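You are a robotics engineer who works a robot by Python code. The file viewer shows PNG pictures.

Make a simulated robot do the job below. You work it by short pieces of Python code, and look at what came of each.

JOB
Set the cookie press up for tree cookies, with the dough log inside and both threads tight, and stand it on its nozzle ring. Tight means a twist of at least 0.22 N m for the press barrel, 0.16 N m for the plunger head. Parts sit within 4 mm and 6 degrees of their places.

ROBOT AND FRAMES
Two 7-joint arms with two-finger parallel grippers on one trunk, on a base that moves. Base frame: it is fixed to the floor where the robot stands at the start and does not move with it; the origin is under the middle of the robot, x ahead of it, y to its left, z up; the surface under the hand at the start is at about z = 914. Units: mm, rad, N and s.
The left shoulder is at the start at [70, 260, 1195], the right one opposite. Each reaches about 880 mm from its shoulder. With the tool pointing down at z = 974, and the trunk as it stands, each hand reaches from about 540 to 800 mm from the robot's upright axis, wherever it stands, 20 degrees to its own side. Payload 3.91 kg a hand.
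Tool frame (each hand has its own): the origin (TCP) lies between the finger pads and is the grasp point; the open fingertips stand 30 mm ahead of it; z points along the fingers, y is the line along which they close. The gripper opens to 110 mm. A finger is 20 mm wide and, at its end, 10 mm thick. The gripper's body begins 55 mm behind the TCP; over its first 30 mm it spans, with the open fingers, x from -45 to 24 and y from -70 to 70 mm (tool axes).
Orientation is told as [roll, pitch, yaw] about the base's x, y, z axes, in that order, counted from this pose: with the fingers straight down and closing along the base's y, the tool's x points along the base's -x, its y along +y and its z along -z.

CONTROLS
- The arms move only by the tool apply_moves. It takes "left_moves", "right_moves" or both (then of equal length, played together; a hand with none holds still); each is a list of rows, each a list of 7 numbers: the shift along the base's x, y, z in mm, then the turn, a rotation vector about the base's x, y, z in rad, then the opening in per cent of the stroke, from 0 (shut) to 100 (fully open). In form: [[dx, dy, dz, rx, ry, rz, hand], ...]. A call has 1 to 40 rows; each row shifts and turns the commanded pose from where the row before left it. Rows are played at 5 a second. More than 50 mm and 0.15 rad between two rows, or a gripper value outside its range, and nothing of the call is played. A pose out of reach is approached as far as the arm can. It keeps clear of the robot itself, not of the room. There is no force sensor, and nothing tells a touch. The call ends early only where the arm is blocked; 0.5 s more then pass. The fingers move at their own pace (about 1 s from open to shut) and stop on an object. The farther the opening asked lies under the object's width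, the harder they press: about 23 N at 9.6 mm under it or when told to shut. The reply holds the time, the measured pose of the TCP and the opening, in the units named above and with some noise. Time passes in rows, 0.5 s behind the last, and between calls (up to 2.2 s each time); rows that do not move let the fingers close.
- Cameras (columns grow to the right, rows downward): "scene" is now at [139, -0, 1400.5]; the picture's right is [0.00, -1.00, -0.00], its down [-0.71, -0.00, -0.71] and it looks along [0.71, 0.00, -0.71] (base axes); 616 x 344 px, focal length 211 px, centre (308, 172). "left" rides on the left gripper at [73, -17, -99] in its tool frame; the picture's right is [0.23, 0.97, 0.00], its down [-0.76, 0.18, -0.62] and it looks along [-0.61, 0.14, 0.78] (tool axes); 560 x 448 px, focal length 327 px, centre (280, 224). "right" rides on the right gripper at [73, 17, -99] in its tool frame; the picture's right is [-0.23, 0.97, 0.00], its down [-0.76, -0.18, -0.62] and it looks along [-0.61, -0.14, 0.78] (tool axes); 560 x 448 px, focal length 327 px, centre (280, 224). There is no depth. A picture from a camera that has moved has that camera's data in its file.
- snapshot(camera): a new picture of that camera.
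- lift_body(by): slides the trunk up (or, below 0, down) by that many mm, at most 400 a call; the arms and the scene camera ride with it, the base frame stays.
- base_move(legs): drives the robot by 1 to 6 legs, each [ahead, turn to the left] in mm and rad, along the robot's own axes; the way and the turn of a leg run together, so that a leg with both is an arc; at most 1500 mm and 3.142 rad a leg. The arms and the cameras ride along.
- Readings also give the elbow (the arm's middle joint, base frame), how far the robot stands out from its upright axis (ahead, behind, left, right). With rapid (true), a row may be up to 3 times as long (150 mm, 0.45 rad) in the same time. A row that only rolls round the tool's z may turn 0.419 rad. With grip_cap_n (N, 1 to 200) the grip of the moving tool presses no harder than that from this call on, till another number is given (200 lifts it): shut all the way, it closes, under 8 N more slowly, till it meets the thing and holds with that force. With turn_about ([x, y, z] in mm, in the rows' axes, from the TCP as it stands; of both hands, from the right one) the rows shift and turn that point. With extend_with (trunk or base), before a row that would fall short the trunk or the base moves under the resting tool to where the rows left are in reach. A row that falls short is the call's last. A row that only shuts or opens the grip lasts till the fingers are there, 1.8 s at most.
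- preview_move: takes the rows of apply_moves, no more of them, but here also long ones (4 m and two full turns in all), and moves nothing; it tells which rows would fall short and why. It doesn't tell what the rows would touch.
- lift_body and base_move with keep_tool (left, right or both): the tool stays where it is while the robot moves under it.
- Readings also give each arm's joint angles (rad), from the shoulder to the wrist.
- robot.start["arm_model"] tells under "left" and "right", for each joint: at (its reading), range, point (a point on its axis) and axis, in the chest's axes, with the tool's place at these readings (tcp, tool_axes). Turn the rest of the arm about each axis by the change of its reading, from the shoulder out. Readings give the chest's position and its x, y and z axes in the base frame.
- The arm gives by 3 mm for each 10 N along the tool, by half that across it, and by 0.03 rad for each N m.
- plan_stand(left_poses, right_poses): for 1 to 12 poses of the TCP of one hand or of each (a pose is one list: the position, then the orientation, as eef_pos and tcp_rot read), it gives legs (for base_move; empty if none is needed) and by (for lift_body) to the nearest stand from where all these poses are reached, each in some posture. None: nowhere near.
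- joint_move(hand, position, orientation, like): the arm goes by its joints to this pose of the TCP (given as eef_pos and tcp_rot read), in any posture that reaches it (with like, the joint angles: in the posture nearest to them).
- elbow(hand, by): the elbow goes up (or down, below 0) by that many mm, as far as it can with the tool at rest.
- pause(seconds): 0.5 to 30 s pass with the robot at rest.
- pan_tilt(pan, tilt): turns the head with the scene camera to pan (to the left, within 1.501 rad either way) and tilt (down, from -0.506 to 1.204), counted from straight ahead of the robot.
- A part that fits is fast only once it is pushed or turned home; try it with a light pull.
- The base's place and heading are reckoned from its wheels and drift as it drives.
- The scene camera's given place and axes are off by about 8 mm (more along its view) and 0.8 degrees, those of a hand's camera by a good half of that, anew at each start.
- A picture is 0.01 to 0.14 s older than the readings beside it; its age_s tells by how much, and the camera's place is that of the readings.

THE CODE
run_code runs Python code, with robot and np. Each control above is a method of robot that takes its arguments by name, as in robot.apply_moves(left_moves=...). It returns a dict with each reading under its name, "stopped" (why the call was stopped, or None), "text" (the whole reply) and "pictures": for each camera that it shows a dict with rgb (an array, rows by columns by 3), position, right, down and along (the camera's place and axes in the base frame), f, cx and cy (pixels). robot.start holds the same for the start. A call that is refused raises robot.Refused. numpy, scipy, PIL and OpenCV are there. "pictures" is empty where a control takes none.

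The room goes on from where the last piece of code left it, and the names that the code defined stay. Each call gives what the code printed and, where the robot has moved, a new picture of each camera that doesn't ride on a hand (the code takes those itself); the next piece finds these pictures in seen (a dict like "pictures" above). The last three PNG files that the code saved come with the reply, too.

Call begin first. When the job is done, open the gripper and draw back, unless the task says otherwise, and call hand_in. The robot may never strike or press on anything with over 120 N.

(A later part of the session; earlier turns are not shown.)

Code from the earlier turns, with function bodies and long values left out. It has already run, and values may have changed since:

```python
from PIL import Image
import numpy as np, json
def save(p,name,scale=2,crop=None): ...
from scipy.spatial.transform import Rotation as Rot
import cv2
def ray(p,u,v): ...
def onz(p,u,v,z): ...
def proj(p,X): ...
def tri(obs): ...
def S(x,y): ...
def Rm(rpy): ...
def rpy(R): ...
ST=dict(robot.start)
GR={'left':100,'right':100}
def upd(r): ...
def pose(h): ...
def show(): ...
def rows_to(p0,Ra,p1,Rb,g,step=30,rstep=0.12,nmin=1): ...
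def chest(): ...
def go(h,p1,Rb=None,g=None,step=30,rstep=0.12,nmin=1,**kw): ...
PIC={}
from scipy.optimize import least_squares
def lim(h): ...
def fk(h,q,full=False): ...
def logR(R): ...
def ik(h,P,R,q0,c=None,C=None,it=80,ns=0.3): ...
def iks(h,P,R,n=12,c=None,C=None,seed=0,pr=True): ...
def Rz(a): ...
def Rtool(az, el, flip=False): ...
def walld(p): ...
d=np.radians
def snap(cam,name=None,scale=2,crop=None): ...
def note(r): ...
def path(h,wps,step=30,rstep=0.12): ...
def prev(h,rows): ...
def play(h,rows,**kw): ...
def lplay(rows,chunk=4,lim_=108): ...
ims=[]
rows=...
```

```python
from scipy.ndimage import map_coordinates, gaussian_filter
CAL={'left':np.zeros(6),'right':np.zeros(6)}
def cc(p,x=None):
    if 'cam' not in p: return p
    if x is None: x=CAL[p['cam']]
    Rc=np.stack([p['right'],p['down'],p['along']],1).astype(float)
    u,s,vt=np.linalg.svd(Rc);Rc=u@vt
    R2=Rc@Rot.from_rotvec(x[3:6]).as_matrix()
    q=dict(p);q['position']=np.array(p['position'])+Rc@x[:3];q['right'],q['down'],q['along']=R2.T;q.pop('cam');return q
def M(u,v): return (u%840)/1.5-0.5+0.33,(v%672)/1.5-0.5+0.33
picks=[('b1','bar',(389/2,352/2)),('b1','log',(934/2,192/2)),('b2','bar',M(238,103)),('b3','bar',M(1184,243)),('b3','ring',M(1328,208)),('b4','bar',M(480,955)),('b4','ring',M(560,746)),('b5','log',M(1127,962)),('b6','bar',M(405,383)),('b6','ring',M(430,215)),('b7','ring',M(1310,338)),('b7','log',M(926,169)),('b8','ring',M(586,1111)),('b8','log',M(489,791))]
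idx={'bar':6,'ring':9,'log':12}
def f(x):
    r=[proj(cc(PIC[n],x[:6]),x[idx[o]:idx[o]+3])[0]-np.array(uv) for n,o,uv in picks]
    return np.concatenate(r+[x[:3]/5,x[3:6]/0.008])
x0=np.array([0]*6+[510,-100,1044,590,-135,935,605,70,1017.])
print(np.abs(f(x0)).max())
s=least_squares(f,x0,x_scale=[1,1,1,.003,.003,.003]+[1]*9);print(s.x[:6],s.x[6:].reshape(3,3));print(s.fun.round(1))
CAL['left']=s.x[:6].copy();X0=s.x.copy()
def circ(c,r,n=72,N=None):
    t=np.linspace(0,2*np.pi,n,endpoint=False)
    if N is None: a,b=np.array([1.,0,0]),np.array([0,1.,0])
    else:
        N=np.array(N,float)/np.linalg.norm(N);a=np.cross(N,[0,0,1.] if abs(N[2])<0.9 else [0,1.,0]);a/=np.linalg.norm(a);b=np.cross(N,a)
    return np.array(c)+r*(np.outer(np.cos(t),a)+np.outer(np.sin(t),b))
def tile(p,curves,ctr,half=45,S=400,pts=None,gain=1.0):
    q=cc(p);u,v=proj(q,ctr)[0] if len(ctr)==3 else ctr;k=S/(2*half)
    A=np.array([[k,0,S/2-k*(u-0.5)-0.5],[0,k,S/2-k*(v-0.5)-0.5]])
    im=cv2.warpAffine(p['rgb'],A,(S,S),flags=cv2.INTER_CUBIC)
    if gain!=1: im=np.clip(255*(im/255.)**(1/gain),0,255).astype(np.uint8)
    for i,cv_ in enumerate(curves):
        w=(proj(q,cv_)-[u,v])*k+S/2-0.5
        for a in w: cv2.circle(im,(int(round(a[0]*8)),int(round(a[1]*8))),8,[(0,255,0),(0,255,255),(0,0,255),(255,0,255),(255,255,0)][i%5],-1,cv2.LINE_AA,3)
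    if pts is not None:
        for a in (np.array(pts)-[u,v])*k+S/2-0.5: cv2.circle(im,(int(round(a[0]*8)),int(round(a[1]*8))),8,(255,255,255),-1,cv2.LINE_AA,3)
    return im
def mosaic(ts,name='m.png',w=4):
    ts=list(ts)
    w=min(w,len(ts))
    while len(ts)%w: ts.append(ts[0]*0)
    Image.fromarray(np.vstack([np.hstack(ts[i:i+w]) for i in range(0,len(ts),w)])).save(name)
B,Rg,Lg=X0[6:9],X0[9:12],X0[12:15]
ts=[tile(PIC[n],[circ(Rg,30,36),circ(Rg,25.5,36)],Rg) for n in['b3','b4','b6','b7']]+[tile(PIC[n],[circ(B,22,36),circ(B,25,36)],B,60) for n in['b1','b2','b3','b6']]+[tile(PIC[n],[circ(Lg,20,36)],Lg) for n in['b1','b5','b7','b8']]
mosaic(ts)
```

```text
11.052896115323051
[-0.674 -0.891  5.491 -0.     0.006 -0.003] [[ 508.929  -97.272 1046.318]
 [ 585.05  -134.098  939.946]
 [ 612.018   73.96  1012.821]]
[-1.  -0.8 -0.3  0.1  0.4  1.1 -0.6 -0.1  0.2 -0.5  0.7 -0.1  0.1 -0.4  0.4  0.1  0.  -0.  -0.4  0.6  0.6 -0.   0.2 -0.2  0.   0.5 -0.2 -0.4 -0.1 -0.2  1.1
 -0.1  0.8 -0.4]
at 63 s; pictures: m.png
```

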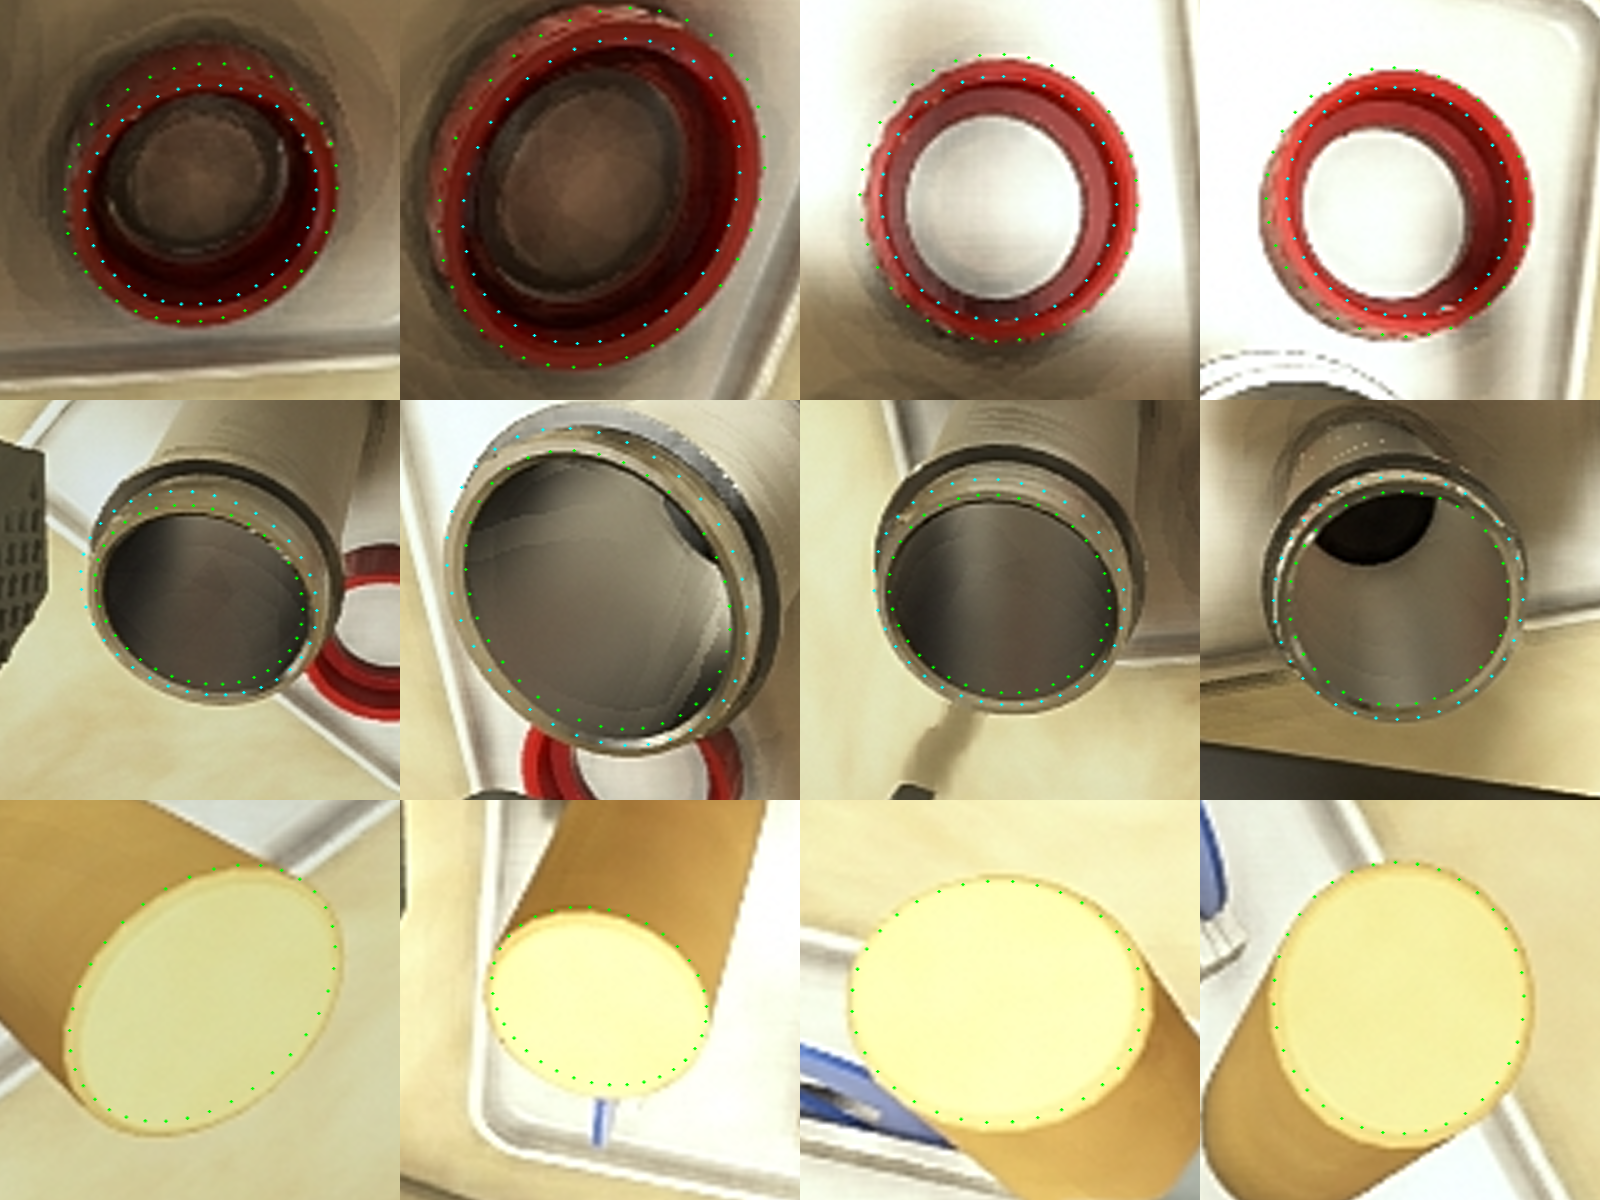

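```python
GM={}
def gmask(cam):
    m=np.ones((448,560),np.uint8)
    if cam=='left':
        polys=[[(0,262),(560,343),(560,448),(0,448)],[(0,220),(66,154),(92,152),(118,122),(151,126),(153,178),(88,280),(0,270)],[(386,220),(406,182),(428,184),(452,222),(474,230),(545,340),(432,332)]]
    else:
        polys=[[(0,343),(560,266),(560,448),(0,448)],[(5,345),(76,234),(96,226),(120,186),(143,185),(163,222),(110,335)],[(397,128),(428,124),(453,155),(478,158),(560,245),(560,275),(460,287),(397,180)]]
    for P in polys: cv2.fillPoly(m,[np.array(P,np.int32)],0)
    m[:3]=0;m[:,:3]=0;m[:,-3:]=0
    return m
GM={c:gmask(c) for c in('left','right')}
def edges(p,c,r,arc='all',w=2.5,n=72,N=None,thr=4,mask=True,q=None,chan=None):
    if q is None: q=cc(p)
    X=circ(c,r,n,N);uv=proj(q,X);tn=np.roll(uv,-1,0)-np.roll(uv,1,0);nr=np.stack([tn[:,1],-tn[:,0]],1);nr/=np.linalg.norm(nr,axis=1)[:,None]
    if np.mean(np.sum(nr*(uv-uv.mean(0)),1))<0: nr=-nr
    side=np.sum((X-c)/r*(q['position']-X),1)/np.linalg.norm(q['position']-X,axis=1)
    sel={'all':side>-9,'far':side<-0.01,'near':side>0.03}[arc]
    im=p['rgb'].astype(float)
    if chan is not None: im=chan(im)[:,:,None]
    im=gaussian_filter(im,(0.6,0.6,0));s=np.arange(-w-0.5,w+0.51,0.25);out=[]
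    for i in np.where(sel)[0]:
        u,v=uv[i]
        if not(3<u<im.shape[1]-3 and 3<v<im.shape[0]-3): continue
        if mask and 'cam' in p and not GM[p['cam']][int(v),int(u)]: continue
        P=uv[i]+np.outer(s,nr[i])
        pr_=np.stack([map_coordinates(im[:,:,k],[P[:,1]-.5,P[:,0]-.5],order=1) for k in range(im.shape[2])],1)
        g=np.linalg.norm(pr_[4:]-pr_[:-4],axis=1);j=np.argmax(g)
        if j==0 or j==len(g)-1 or g[j]<thr: continue
        dj=0.5*(g[j-1]-g[j+1])/(g[j-1]-2*g[j]+g[j+1]-1e-9)
        out.append((i,uv[i]+nr[i]*(s[j+2]+dj*0.25),nr[i]))
    if not out: return None
    return np.array([o[0] for o in out]),np.array([o[1] for o in out]),np.array([o[2] for o in out])
def eres(q,c,r,E,n=72,N=None): return np.sum((proj(q,circ(c,r,n,N)[E[0]])-E[1])*E[2],1)
par=dict(bx=509,by=-97.3,bz=1046.3,bri=22.3,bro=25,rx=585,ry=-134,rz=940,rro=29.5,rri=25,rz0=919,lx=612,ly=74,lz=1012.5,lr=21)
cur={'bi':(('bx','by','bz','bri'),'all',['b1','b2','b3','b4','b6','a1x','c1','c2']),'bo':(('bx','by','bz','bro'),'far',['b1','b2','b3','b4','b6','c2']),
'ro':(('rx','ry','rz','rro'),'far',['b1','b2','b3','b4','b6','b7','b8','c1','c2']),'ri':(('rx','ry','rz','rri'),'all',['b3','b4','b7','b8','c1','c2']),
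'rb':(('rx','ry','rz0','rro'),'near',['b3','b4','b8','c1','c2']),'lo':(('lx','ly','lz','lr'),'all',['b1','b2','b5','b7','b8','c2'])}
def bundle(par,cur,views,freecal=('left',),iters=4,ws=(3,2,1.5,1.5),fixed=(),sp=0.4,sr=0.0015):
    keys=[k for k in par if k not in fixed];off={v:np.zeros(6) for v in views}
    for it in range(iters):
        E=[]
        for k,(ps,arc,vs) in cur.items():
            for v in vs:
                if v in views:
                    e=edges(PIC[v],np.array([par[a] for a in ps[:3]]),par[ps[3]],arc,ws[it],q=cc(PIC[v],CAL[PIC[v]['cam']]+off[v]))
                    if e is not None: E.append((k,ps,v,e))
        def un(x):
            P=dict(par);P.update(zip(keys,x));i=len(keys);Cc=dict(CAL)
            for c in freecal: Cc[c]=x[i:i+6];i+=6
            return P,Cc,{v:x[i+6*j:i+6*j+6] for j,v in enumerate(views)}
        def f(x):
            P,Cc,O=un(x);Q={v:cc(PIC[v],Cc[PIC[v]['cam']]+O[v]) for v in views};r=[]
            for k,ps,v,e in E:
                z=eres(Q[v],np.array([P[a] for a in ps[:3]]),P[ps[3]],e)/0.5
                r.append(0.5*np.sign(z)*np.sqrt(np.log1p(z*z)))
            for c in freecal: r+=[Cc[c][:3]/5,Cc[c][3:]/0.008]
            for v in views: r+=[O[v][:3]/sp,O[v][3:]/sr]
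            r.append(np.array([(P[k]-par[k])/20 for k in keys]))
            return np.concatenate(r)
        x0=np.concatenate([[par[k] for k in keys]]+[CAL[c] for c in freecal]+[off[v] for v in views])
        s=least_squares(f,x0,x_scale=[1]*len(keys)+[1,1,1,.003,.003,.003]*(len(freecal)+len(views)),max_nfev=15)
        P,Cc,off=un(s.x);par.update(P);CAL.update(Cc)
    print({k:round(float(v),2) for k,v in par.items()});print({c:CAL[c].round(4).tolist() for c in CAL})
    for v in views: print(v,off[v][:3].round(2),(off[v][3:]*1000).round(1))
    return off
LV=['b%d'%i for i in range(1,9)]
off=bundle(par,cur,LV)
def C3(a): return np.array([par[a+'x'],par[a+'y'],par[a+'z']])
ts=[tile(PIC[n],[circ(C3('r'),par['rro'],36),circ(C3('r'),par['rri'],36),circ([par['rx'],par['ry'],par['rz0']],par['rro'],36)],C3('r'),55) for n in['b4','b8','c1','c2']]+[tile(PIC[n],[circ(C3('b'),par['bri'],36),circ(C3('b'),par['bro'],36)],C3('b'),60) for n in['b1','b3','b6','c2']]+[tile(PIC[n],[circ(C3('l'),par['lr'],36)],C3('l')) for n in['b1','b5','b8','c2']]
mosaic(ts)
```

```text
{'bx': 509.36, 'by': -97.18, 'bz': 1047.3, 'bri': 22.3, 'bro': 25.61, 'rx': 585.55, 'ry': -135.0, 'rz': 938.44, 'rro': 29.84, 'rri': 25.58, 'rz0': 919.7, 'lx': 611.81, 'ly': 73.01, 'lz': 1016.51, 'lr': 21.01}
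{'left': [-0.2442, -0.6803, 4.3398, 0.0025, 0.0028, 0.0021], 'right': [0.0, 0.0, 0.0, 0.0, 0.0, 0.0]}
b1 [-0.3   0.12 -0.29] [ 0.  -0.9  0.1]
b2 [0.02 0.1  0.56] [-0.4 -0.4  0.2]
b3 [-0.2  -0.07  0.1 ] [ 0.6 -0.3 -0.1]
b4 [ 0.07 -0.32 -0.1 ] [ 1.3  0.3 -0.1]
b5 [0.3  0.17 0.08] [-0.7  1.2 -0.1]
b6 [ 0.03 -0.04 -0.22] [ 0.  -0.1 -0.2]
b7 [ 0.    0.14 -0.02] [-0.7 -0.2  0.3]
b8 [ 0.08 -0.1  -0.07] [ 0.1  0.5 -0.2]
at 63 s; pictures: m.png
```

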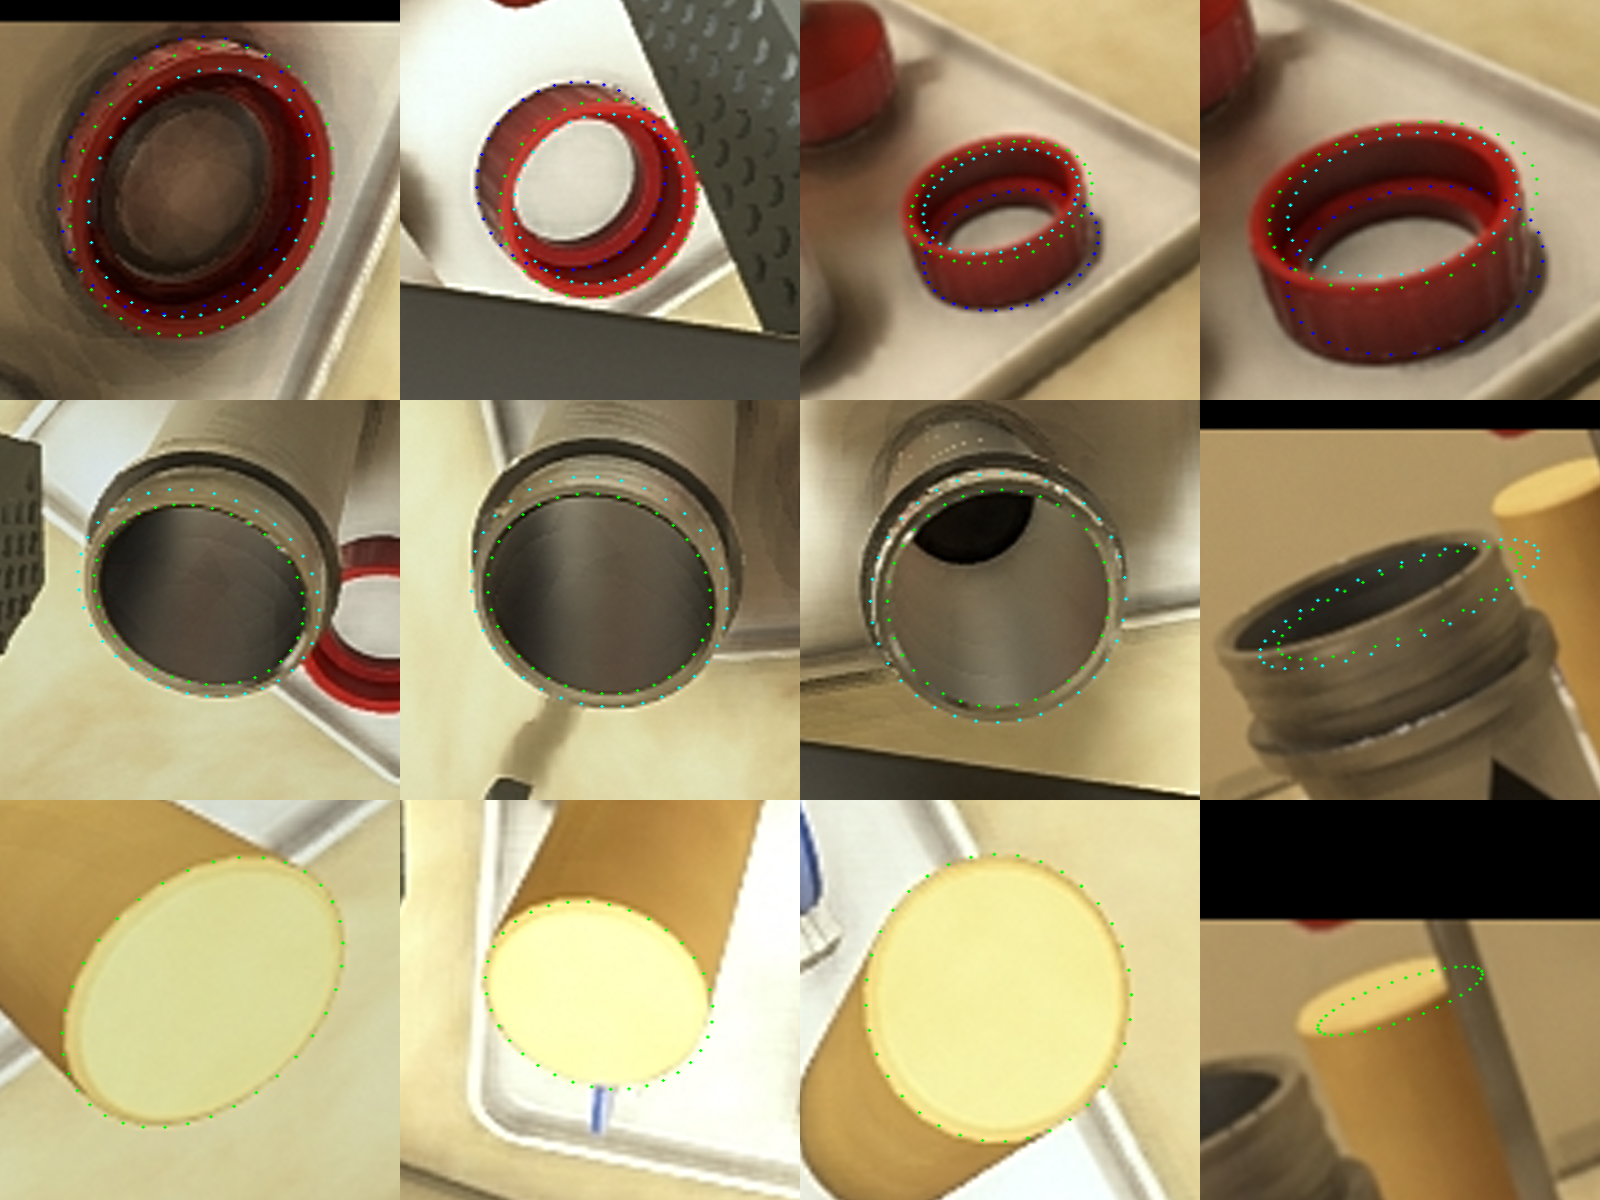

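```python
def green(p,box=None):
    im=cv2.resize(p['rgb'],None,fx=4,fy=4,interpolation=cv2.INTER_CUBIC).astype(float)
    g=(im[:,:,1]-np.maximum(im[:,:,0],im[:,:,2]))/(im.sum(2)/3+30)
    return g
G0=np.array([510,143,945.])
ts=[tile(PIC[n],[circ(G0,24,36,[1,0,0])],G0,45,500) for n in['b2','b4','b5','b8']]
mosaic(ts,w=2)
def family(h,P,R,c=None,C=None,n=40):
    if c is None: c,C=chest()
    rng=np.random.default_rng(1);L=lim(h);out=[]
    for i in range(n):
        q0=L[:,0]+(L[:,1]-L[:,0])*rng.uniform(.05,.95,7)
        q,e,m=ik(h,P,R,q0,c,C,it=40,ns=0.03)
        if e<1 and not any(np.abs(q-o[0]).max()<0.25 for o in out):
            pts=(C@fk(h,q,True)[2].T).T+c;out.append((q,m,pts[3]))
    out.sort(key=lambda o:o[2][2]);return out
c,C=chest()
for el in (25,45,60):
    R=Rtool(0,d(el));P=G0-R[:,2]*25
    print('el',el)
    for q,m,e in family('left',P,R): print('  ',q.round(2),round(m,2),e.round(),walld(e).round())
```

```text
el 25
   [ 0.11 -0.12  1.04  2.14 -1.16 -0.86 -2.69] 0.29 [113.  -1. 920.] [345.]
   [-0.15  0.15  0.63  2.16 -0.69 -0.81 -2.58] 0.35 [ 42. 106. 923.] [258.]
   [-0.32  0.97 -0.25  2.16  0.37 -0.79 -2.31] 0.35 [  80.  337. 1075.] [24.]
   [ 0.99 -0.32  1.65  2.14  1.17 -1.76  0.45] 0.08 [ 341. -124. 1091.] [413.]
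   [-0.21  1.12 -0.53  2.16  0.56 -0.8  -2.25] 0.35 [ 116.  357. 1113.] [-4.]
   [ 2.97  2.    2.55  2.16  0.6  -0.8  -2.25] 0.0 [ 123.  359. 1119.] [-7.]
   [ 0.19  1.26 -1.12  2.16  0.82 -0.82 -2.19] 0.36 [ 169.  365. 1158.] [-23.]
   [ 0.95  1.26 -2.11  2.15  1.1  -0.85 -2.13] 0.36 [ 234.  351. 1200.] [-25.]
   [ 1.17  1.21 -2.41  2.14  1.22 -0.87 -2.1 ] 0.16 [ 259.  340. 1213.] [-20.]
   [ 1.47 -0.12  2.44  2.17  0.06 -1.71  0.72] 0.13 [ 420.  -73. 1234.] [346.]
el 45
   [ 0.2   0.1   0.3   2.16  1.3  -1.68  1.79] 0.16 [170.  53. 932.] [280.]
   [ 0.29 -0.13  0.6   2.18  0.8  -1.64  1.91] 0.27 [181. -30. 940.] [358.]
   [ 0.38 -0.26  0.83  2.18  0.44 -1.63  2.  ] 0.14 [199. -77. 958.] [400.]
   [ 0.    0.81  0.19  2.16 -1.27 -0.97 -1.35] 0.2 [ 145.  293. 1037.] [51.]
   [ 0.    1.08 -0.11  2.17 -0.93 -0.93 -1.27] 0.34 [ 157.  347. 1114.] [-4.]
   [ 1.22 -0.23  2.24  2.15 -1.47 -1.69  2.5 ] 0.0 [ 383. -105. 1148.] [385.]
   [ 0.56  1.37 -1.    2.18 -0.53 -0.9  -1.16] 0.33 [ 199.  372. 1217.] [-37.]
   [ 1.34  1.38 -1.94  2.18 -0.35 -0.89 -1.11] 0.33 [ 226.  367. 1261.] [-39.]
   [ 1.57  1.35 -2.21  2.19 -0.29 -0.89 -1.09] 0.33 [ 236.  363. 1276.] [-37.]
   [ 1.7   0.14  2.33  2.16  1.3  -0.98 -0.67] 0.16 [ 437.   28. 1322.] [244.]
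   [-1.09  2.23 -0.03  2.19  0.27 -0.89 -0.93] 0.06 [ 333.  279. 1374.] [23.]
el 60
   [ 0.26  0.06  0.5   2.11  0.28 -1.87  2.58] 0.13 [186.  39. 937.] [290.]
   [ 0.2   0.24  0.27  2.1   0.68 -1.89  2.48] 0.12 [177. 102. 941.] [231.]
   [ 0.2   0.54 -0.11  2.07  1.28 -1.95  2.35] 0.05 [189. 195. 980.] [137.]
   [ 0.66 -0.26  1.25  2.09 -0.85 -1.9   2.87] 0.1 [ 276.  -87. 1005.] [392.]
   [ 0.92 -0.27  1.64  2.07 -1.35 -1.96  2.97] 0.03 [ 334. -102. 1068.] [394.]
   [ 0.56  1.17 -0.58  2.07 -1.37 -0.69 -0.81] 0.1 [ 235.  340. 1168.] [-14.]
   [ 0.9   1.27 -1.08  2.08 -1.16 -0.65 -0.77] 0.31 [ 246.  350. 1220.] [-27.]
   [ 1.55  1.28 -1.92  2.09 -0.91 -0.61 -0.72] 0.42 [ 264.  347. 1280.] [-28.]
   [ 1.77  1.24 -2.22  2.1  -0.81 -0.6  -0.69] 0.35 [ 274.  341. 1305.] [-24.]
   [ 1.63 -0.1   2.01  2.07  1.25 -0.67 -0.19] 0.22 [ 428.  -60. 1305.] [332.]
   [-1.04  2.1   0.34  2.11 -0.49 -0.56 -0.61] 0.12 [ 308.  304. 1372.] [4.]
   [ 1.91  0.12  2.42  2.1   0.78 -0.59 -0.29] 0.14 [ 424.   18. 1396.] [256.]
   [-0.97  2.41 -0.06  2.11 -0.09 -0.54 -0.51] 0.16 [ 354.  226. 1427.] [69.]
at 63 s; pictures: m.png
```

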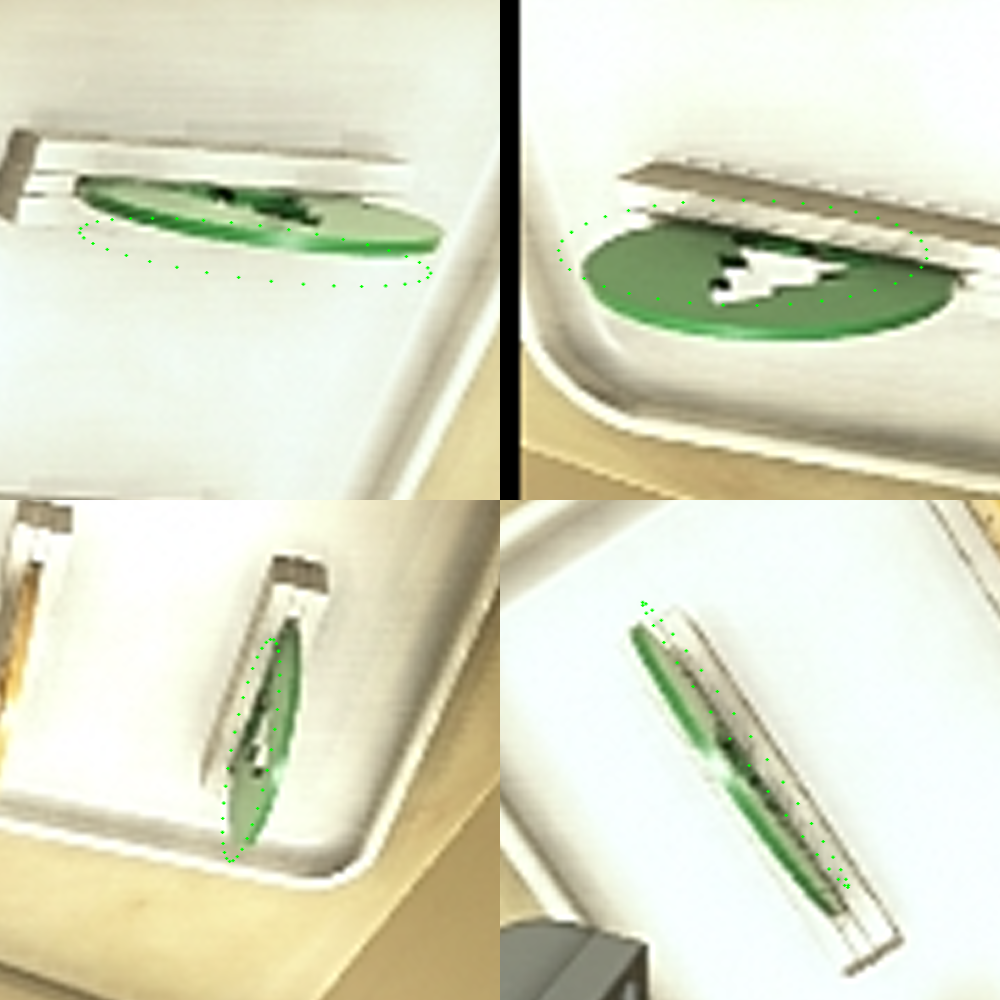

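```python
c,C=chest()
qU=np.array([1.9,0.2,-2.1,1.5,-1.1,0.3,-0.2]);qR=np.array(ST['right_joint angles'])
for W in ([490,-270],[500,-235],[470,-240],[510,-260]):
  for dz in (0,100):
    s=''
    for z in (1040,1150,1260):
        q,e,m=ik('left',W+[z],Rtool(0,d(90)),qU,c+[0,0,dz],C);s+=' z%d e%.0f m%.2f'%(z,e,m)
    for az in (-60,-20,20,60):
        R=Rtool(d(az),d(65),True);q,e,m=ik('left',np.array(W+[945.])-25*R[:,2],R,[1.6,0.2,-1.9,1.3,-1.0,-0.1,2.4],c+[0,0,dz],C);s+=' | az%d e%.0f m%.2f'%(az,e,m)
    for el,z in((32,930),(5,990)):
        R=Rtool(d(55),d(el));q,e,m=ik('right',np.array(W+[z])-20*R[:,2],R,qR,c+[0,0,dz],C);s+=' || R%d e%.0f m%.2f'%(el,e,m)
    print(W,dz,s)
```

```text
[490, -270] 0  z1040 e0 m0.41 z1150 e0 m0.41 z1260 e0 m0.36 | az-60 e0 m0.58 | az-20 e0 m0.00 | az20 e217 m0.00 | az60 e80 m0.00 || R32 e0 m0.82 || R5 e0 m0.84
[490, -270] 100  z1040 e0 m0.40 z1150 e0 m0.41 z1260 e0 m0.41 | az-60 e0 m0.66 | az-20 e0 m0.30 | az20 e0 m0.21 | az60 e0 m0.04 || R32 e0 m0.75 || R5 e0 m0.79
[500, -235] 0  z1040 e0 m0.41 z1150 e0 m0.40 z1260 e0 m0.35 | az-60 e0 m0.59 | az-20 e0 m0.05 | az20 e217 m0.00 | az60 e85 m0.00 || R32 e0 m0.73 || R5 e0 m0.80
[500, -235] 100  z1040 e0 m0.41 z1150 e0 m0.41 z1260 e0 m0.40 | az-60 e0 m0.68 | az-20 e0 m0.34 | az20 e0 m0.21 | az60 e0 m0.03 || R32 e0 m0.66 || R5 e0 m0.70
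[470, -240] 0  z1040 e0 m0.42 z1150 e0 m0.43 z1260 e0 m0.40 | az-60 e0 m0.58 | az-20 e12 m0.00 | az20 e256 m0.00 | az60 e109 m0.00 || R32 e0 m0.78 || R5 e0 m0.78
[470, -240] 100  z1040 e0 m0.41 z1150 e0 m0.42 z1260 e0 m0.43 | az-60 e0 m0.67 | az-20 e0 m0.22 | az20 e0 m0.17 | az60 e9 m0.00 || R32 e0 m0.72 || R5 e0 m0.76
[510, -260] 0  z1040 e0 m0.40 z1150 e0 m0.40 z1260 e0 m0.32 | az-60 e0 m0.59 | az-20 e0 m0.09 | az20 e188 m0.00 | az60 e66 m0.00 || R32 e0 m0.77 || R5 e0 m0.84
[510, -260] 100  z1040 e0 m0.40 z1150 e0 m0.40 z1260 e0 m0.39 | az-60 e0 m0.68 | az-20 e0 m0.35 | az20 e0 m0.24 | az60 e0 m0.08 || R32 e0 m0.69 || R5 e0 m0.73
at 63 s; pictures: none, as the robot has not moved
```

```python
ims=[]
for n,P,R in [('c3',[520,-215,1050],Rtool(d(45),d(50))),('c4',[545,-215,1030],Rtool(d(85),d(40))),('c5',[555,-205,985],Rtool(d(70),d(35)))]:
    rows=path('right',[(P,R)],rstep=0.14)
    r=play('right',rows);upd(robot.pause(seconds=0.5))
    print(ST['right_eef_pos'],ST['right_joint angles'])
    ims.append(snap('right',n,0)['rgb'])
while len(ims)<4: ims.append(ims[0]*0)
Image.fromarray(np.vstack([np.hstack(ims[:2]),np.hstack(ims[2:])])).resize((1680,1344),Image.LANCZOS).save('m.png')
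# first guess of the right mount from c2
pk=[('c2',C3('r'),proj(cc(PIC['c2']),C3('r'))[0]+np.array([-18,0])*110/400),('c2',C3('b'),proj(cc(PIC['c2']),C3('b'))[0]+np.array([-44,-8])*120/400),('c2',C3('l'),proj(cc(PIC['c2']),C3('l'))[0]+np.array([-20,-5])*90/400),('c1',C3('r'),proj(cc(PIC['c1']),C3('r'))[0]+np.array([-8,-5])*110/400)]
s=least_squares(lambda x:np.concatenate([proj(cc(PIC[n],x),X)[0]-uv for n,X,uv in pk]+[x[:3]/5,x[3:]/.008]),np.zeros(6),x_scale=[1,1,1,.003,.003,.003]);print(s.x,s.fun);CAL['right']=s.x
RV=['c1','c2','c3','c4','c5']
for k in cur: cur[k]=(cur[k][0],cur[k][1],cur[k][2]+['c3','c4','c5'])
off=bundle(par,cur,LV+RV,('left','right'),ws=(4,2.5,1.5,1.5))
ts=[tile(PIC[n],[circ(C3('r'),par['rro'],36),circ(C3('r'),par['rri'],36),circ([par['rx'],par['ry'],par['rz0']],par['rro'],36)],C3('r'),65) for n in['c2','c3','c4','c5']]+[tile(PIC[n],[circ(C3('b'),par['bri'],36),circ(C3('b'),par['bro'],36)],C3('b'),70) for n in['c2','c3','c4','c1']]
mosaic(ts,'m2.png')
```

```text
[520.9, -215.2, 1052.3] [1.646, 0.059, -1.826, 1.58, -0.707, -0.276, -1.101]
[544.5, -215.1, 1030.8] [1.552, 0.052, -1.925, 1.145, -0.407, 0.515, -1.866]
[554.2, -205.5, 983.0] [1.393, 0.093, -1.859, 1.218, -0.293, 0.199, -1.787]
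[ 6.434 -1.134  5.827  0.001 -0.008  0.   ] [ 0.086  0.17   0.618 -0.087 -0.33  -0.49  -0.728  0.413  1.287 -0.227  1.165  0.086 -0.956  0.038]
{'bx': 509.52, 'by': -97.41, 'bz': 1047.42, 'bri': 22.24, 'bro': 25.53, 'rx': 585.99, 'ry': -135.46, 'rz': 937.14, 'rro': 30.02, 'rri': 25.63, 'rz0': 917.65, 'lx': 611.78, 'ly': 73.38, 'lz': 1015.7, 'lr': 21.06}
{'left': [-0.5774, -0.2866, 4.386, 0.0044, 0.0046, -0.0001], 'right': [6.2734, -2.6933, 4.6631, -0.0053, -0.0071, -0.0005]}
b1 [-0.35  0.17 -0.33] [-0.2 -0.9 -0.8]
b2 [0.   0.05 0.59] [-0.3 -0.3 -0.1]
b3 [-0.09 -0.02  0.15] [ 0.2 -0.1  0.1]
b4 [ 0.16 -0.23 -0.24] [ 1.6  0.8 -0.2]
b5 [0.31 0.09 0.06] [-0.4  1.3  0. ]
b6 [ 0.05 -0.14 -0.2 ] [0.3 0.2 0. ]
b7 [-0.04  0.16  0.02] [-1.1 -0.6  0.8]
b8 [-0.05 -0.08 -0.03] [-0.  -0.3  0.1]
c1 [-0.02  0.03 -0.02] [-0.3  0.  -0.1]
c2 [0.41 0.16 0.27] [ 0.2  1.6 -0.1]
c3 [-0.19  0.37 -0.17] [-0.8 -0.8 -0.5]
c4 [-0.49 -0.27 -0.5 ] [ 0.6 -2.   0.4]
c5 [ 0.33 -0.31  0.44] [0.1 1.  0.3]
at 69 s; pictures: scene, m.png, m2.png
```

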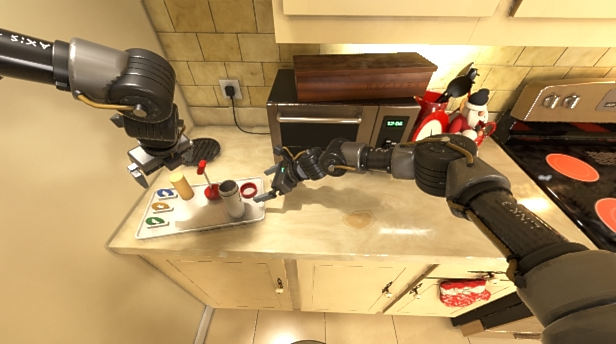

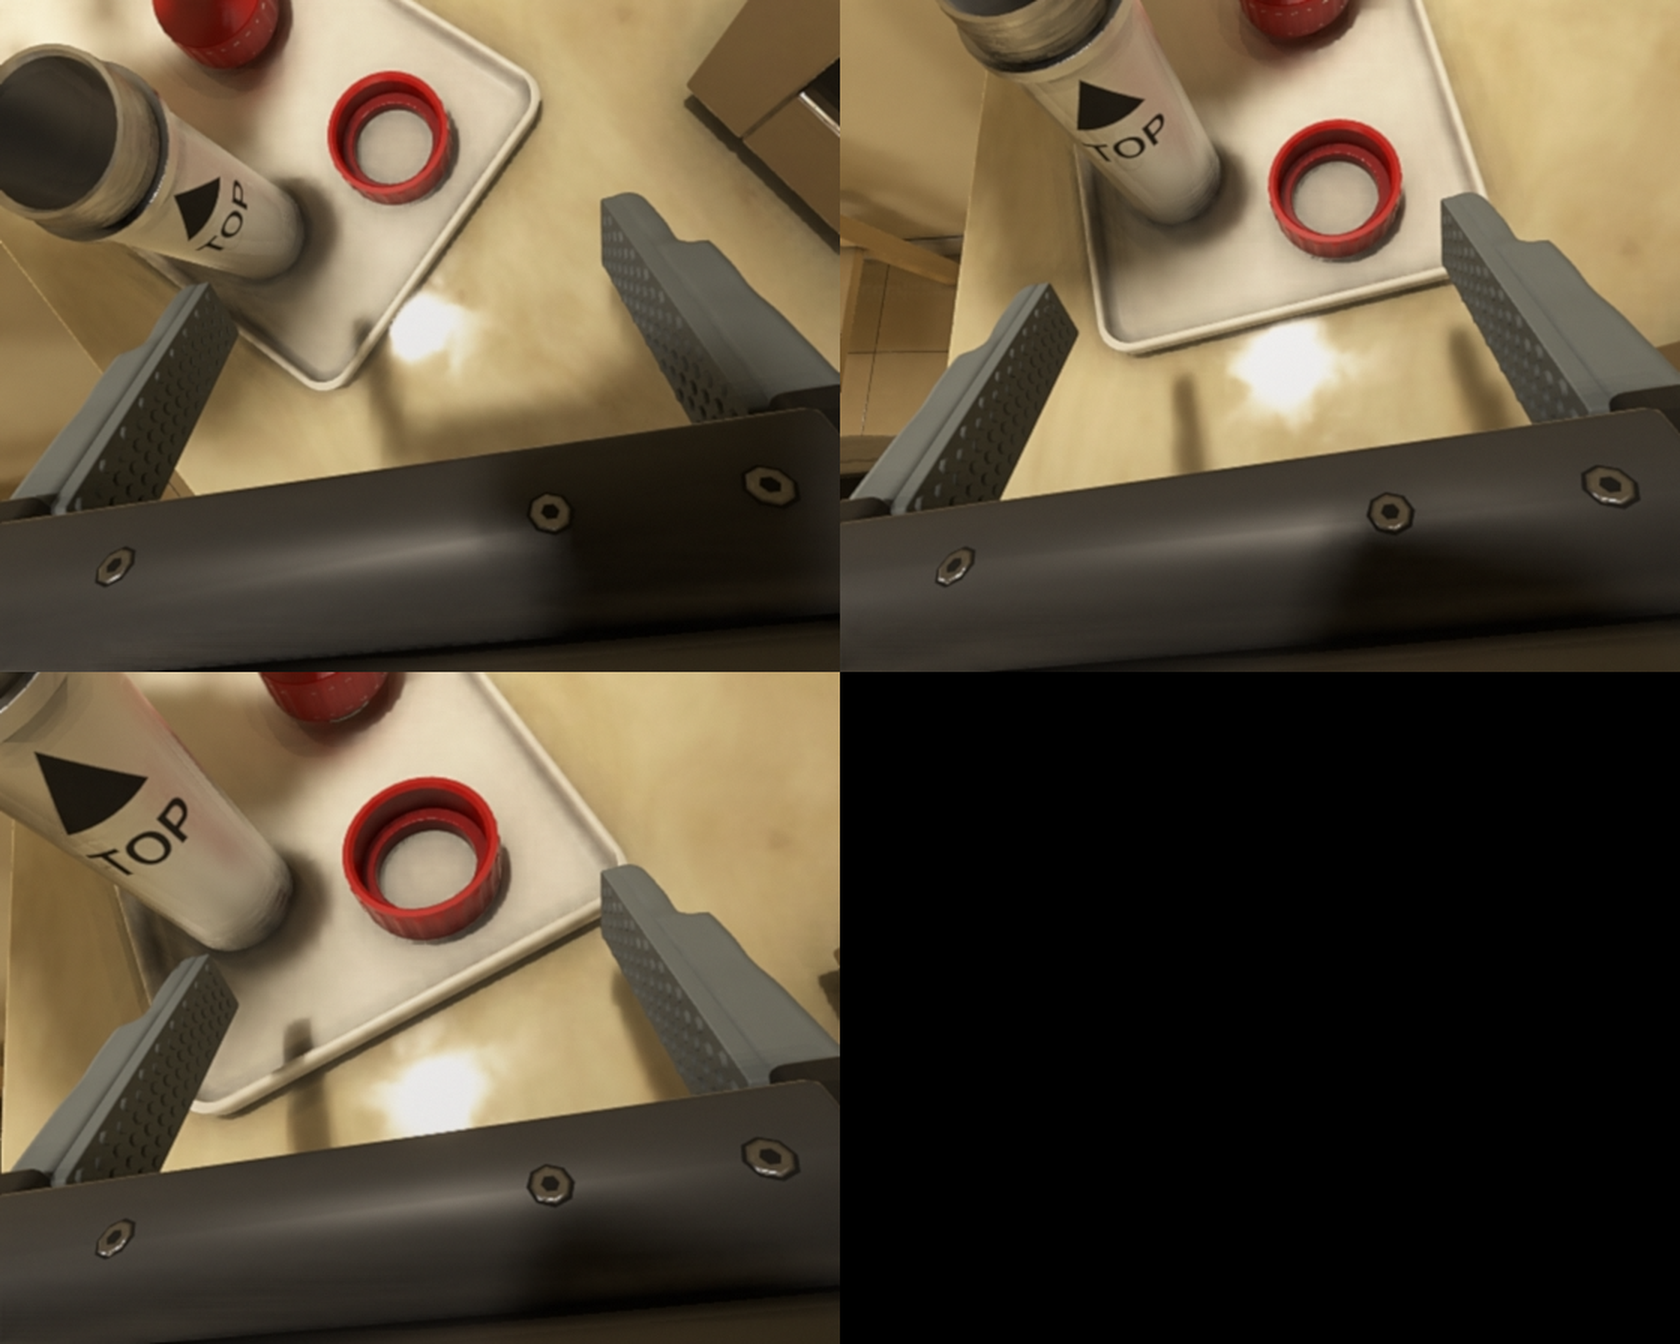

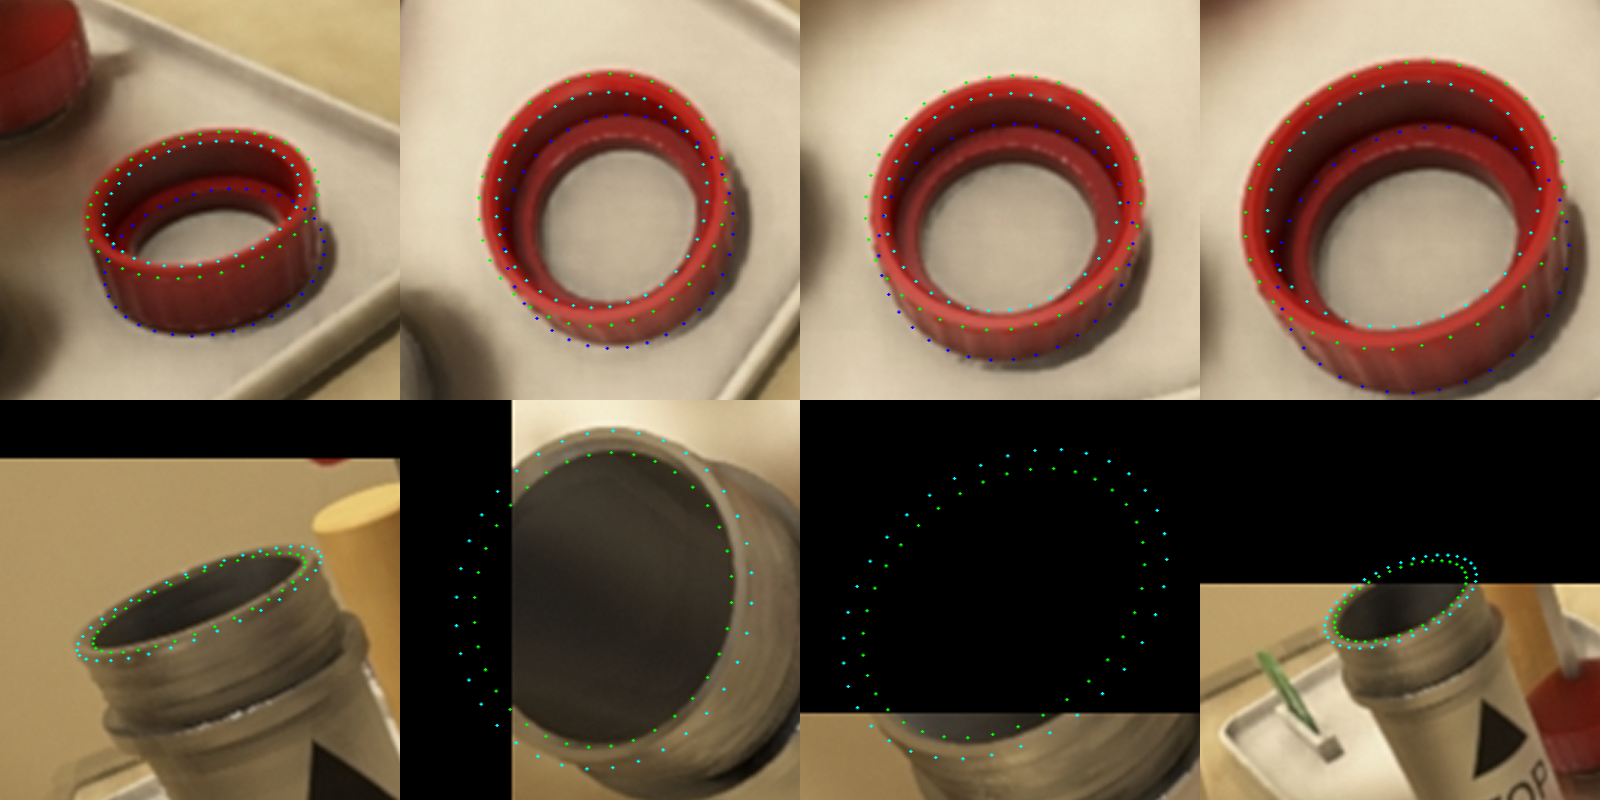

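```python
def intool(p,u,v,y):
    o,dd=ray(cc(p),u,v);P,R=p['tcp'];o=R.T@(o-P);dd=R.T@dd;return o+dd*(y-o[1])/dd[1]
for u,v,y in [(278,378,-55),(317,443,-55),(803,266,55),(803,355,55)]: print('R',intool(PIC['c2'],u/2,v/2,y))
for u,v,y in [(293,263,-55),(296,345,-55),(817,373,55),(780,439,55)]: print('L',intool(PIC['b1'],u/2,v/2,y))
def fine(h,P,R,n=3,tol=0.4,rtol=0.003,**kw):
    for i in range(n):
        p0,Ra=pose(h);e=np.array(P)-p0;er=logR(R@Ra.T)
        if np.linalg.norm(e)<tol and np.linalg.norm(er)<rtol: break
        r=upd(robot.apply_moves(**{h+'_moves':rows_to(p0,Ra,P,R,GR[h],10,0.05)+[[0]*6+[GR[h]]]},**kw));note(r)
        if r['stopped']: break
    p0,Ra=pose(h);print(h,'err',(p0-P).round(2),(logR(Ra@R.T)*1000).round(1),'open',ST[h+'_opening'])
def ringgrip(c,z0,az,el,s=5,clear=3):
    R=Rtool(az,el);hdir=np.array([np.cos(az),np.sin(az),0])
    corner=np.array([c[0],c[1],z0+clear])+hdir*s
    return corner-R@np.array([-10,0,30.]),R
Pg,Rg_=ringgrip(C3('r'),917.5,d(70),d(35));print(Pg)
rows=path('right',[(Pg-Rg_[:,2]*40+[0,0,8],Rg_,70),(Pg+[0,0,10],Rg_)],step=12)
play('right',rows);fine('right',Pg+[0,0,10],Rg_);snap('right','c6')
```

```text
R [ 12.849 -55.     24.281]
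R [ -5.298 -55.     24.209]
R [10.72  55.    28.683]
R [-10.127  55.     29.149]
L [  9.99 -55.    27.12]
L [ -9.14  -55.     28.352]
L [10.705 55.    27.045]
L [-7.759 55.    26.971]
[ 581.255 -148.462  945.899]
right err [-0.25  1.36  0.  ] [ 3.2 -6.  -1.7] open 77.2
at 73 s; pictures: scene, c6.png
```

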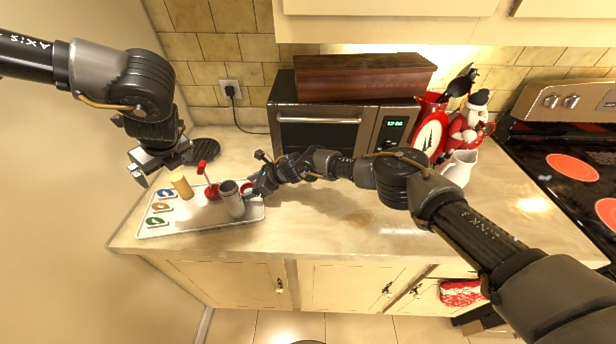

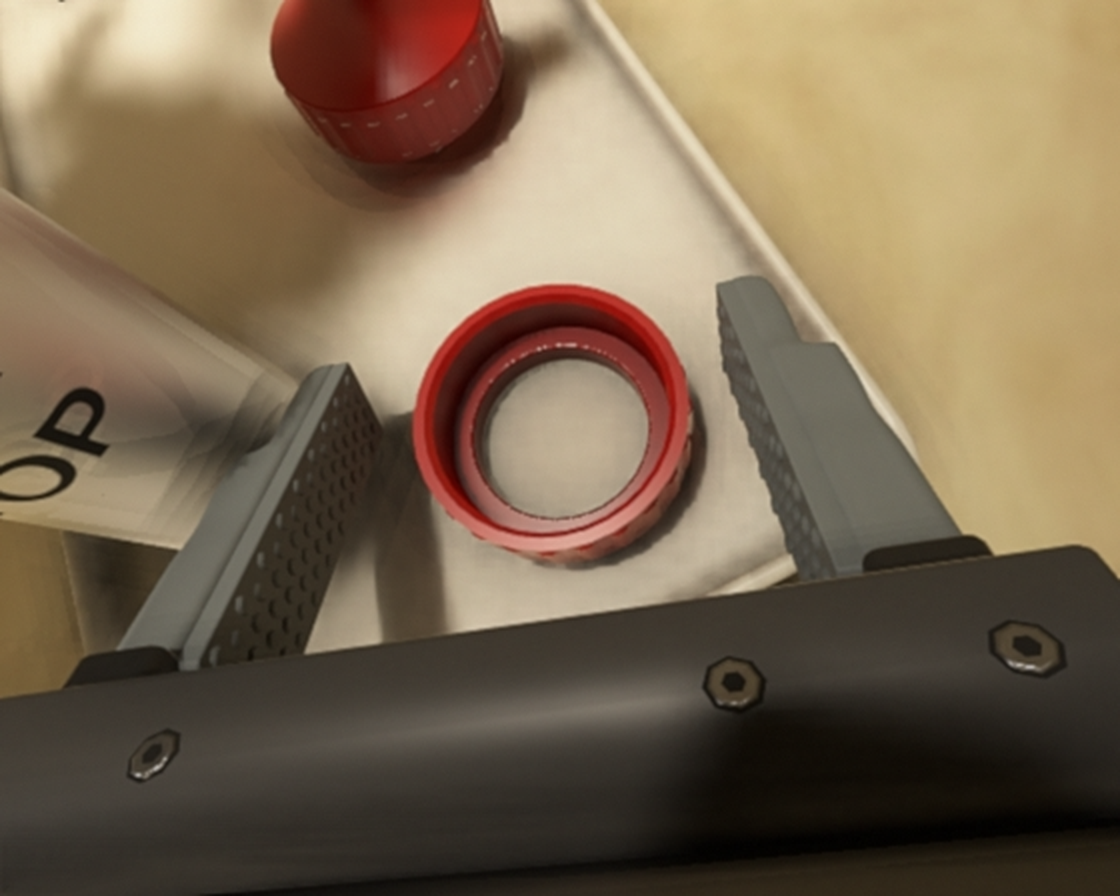

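```python
def fitc(ps,c0,curves,free=(0,1),ws=(4,2.5,1.5),mask=False,N=None,vb=True):
    # curves: (dz,r,arc); returns centre
    if isinstance(ps,dict): ps=[ps]
    c=np.array(c0,float);Q=[cc(p) for p in ps];up=np.array([0,0,1.]) if N is None else np.array(N)/np.linalg.norm(N)
    for w in ws:
        E=[(q,dz,r,edges(p,c+up*dz,r,arc,w,mask=mask,N=N)) for p,q in zip(ps,Q) for dz,r,arc in curves];E=[e for e in E if e[3] is not None]
        def f(x):
            c2=c.copy();c2[list(free)]=x
            return np.concatenate([eres(q,c2+up*dz,r,e,N=N) for q,dz,r,e in E])
        s=least_squares(f,c[list(free)],loss='cauchy',f_scale=0.5);c[list(free)]=s.x
    if vb: print('fit',c.round(2),'n',len(s.fun),'med',np.median(np.abs(s.fun)).round(2))
    return c
RING=[(0,30.0,'far'),(0,25.63,'all')]
c=fitc(PIC['c6'],C3('r'),RING,free=(0,1,2));c=fitc(PIC['c6'],C3('r'),RING)
P,R=pose('right');print('in tool',R.T@(c-P))
r=go('right',Pg,Rg_,step=5);print(ST['right_eef_pos'],Pg)
def grip(h,g,n=2,**kw):
    GR[h]=g;r=upd(robot.apply_moves(**{h+'_moves':[[0]*6+[g]]*n},**kw));print(h,'opening',ST[h+'_opening'],ST[h+'_eef_pos']);return r
grip('right',58);grip('right',0,grip_cap_n=15)
snap('right','c7')
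```

```text
fit [ 585.93 -137.67  940.69] n 88 med 0.35
fit [ 585.21 -135.82  937.14] n 119 med 0.37
in tool [-8.564 -0.004 20.574]
[580.4, -148.2, 946.0] [ 581.255 -148.462  945.899]
right opening 63.9 [581.9, -148.5, 945.5]
right opening 57.6 [581.4, -148.2, 946.2]
at 76 s; pictures: scene, c7.png
```

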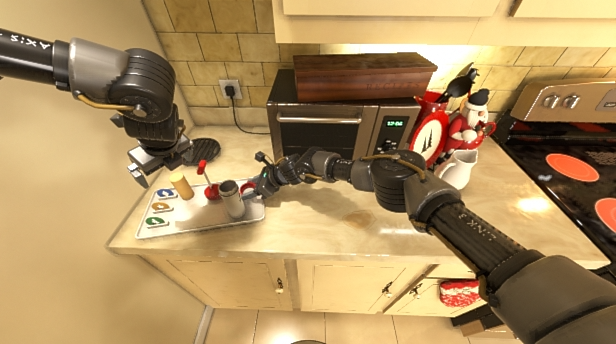

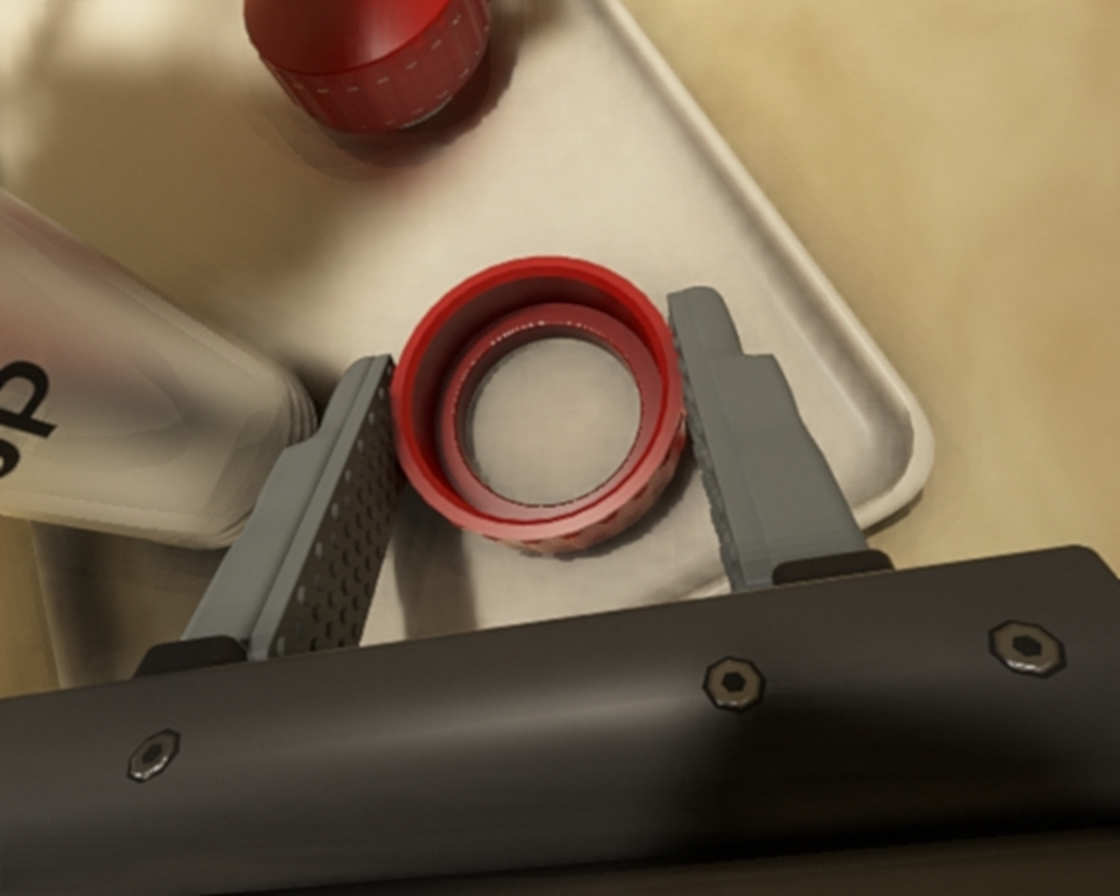

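```python
P,R=pose('right');offr=P-np.array([585.6,-135.6,917.5]);W=np.array([497.,-275,914])
hd70=np.array([np.cos(d(70)),np.sin(d(70)),0])
play('right',path('right',[(P+[0,0,30],Rg_),(P+[0,0,30]-hd70*70,Rg_),(W+offr+[0,0,30],Rg_),(W+offr+[0,0,5],Rg_)],step=15))
show();snap('right','c8')
P,R=pose('right');c=fitc(PIC['c8'],P-offr+[0,0,19.7],RING)
```

```text
left [530.3, 30.8, 1131.1] [-0.003, 0.52, -2.359] open 110.1 q [2.203, 0.511, -2.33, 2.014, -1.344, -0.049, 0.754] elb [373.4, 131.8, 1476.4]
right [490.0, -288.2, 948.1] [0.001, 0.965, -1.922] open 57.6 q [1.353, 0.353, -1.927, 1.525, -0.206, 0.099, -1.869] elb [279.2, -655.3, 1205.0]
t 79.8 chest [-61.4, -213.9, 1295.5] base [-59.2, -213.8, -0.204] out [608.0, 284.0, 505.0, 440.0]
fit [ 495.37 -274.42  939.1 ] n 90 med 0.56
at 80 s; pictures: scene, c8.png
```

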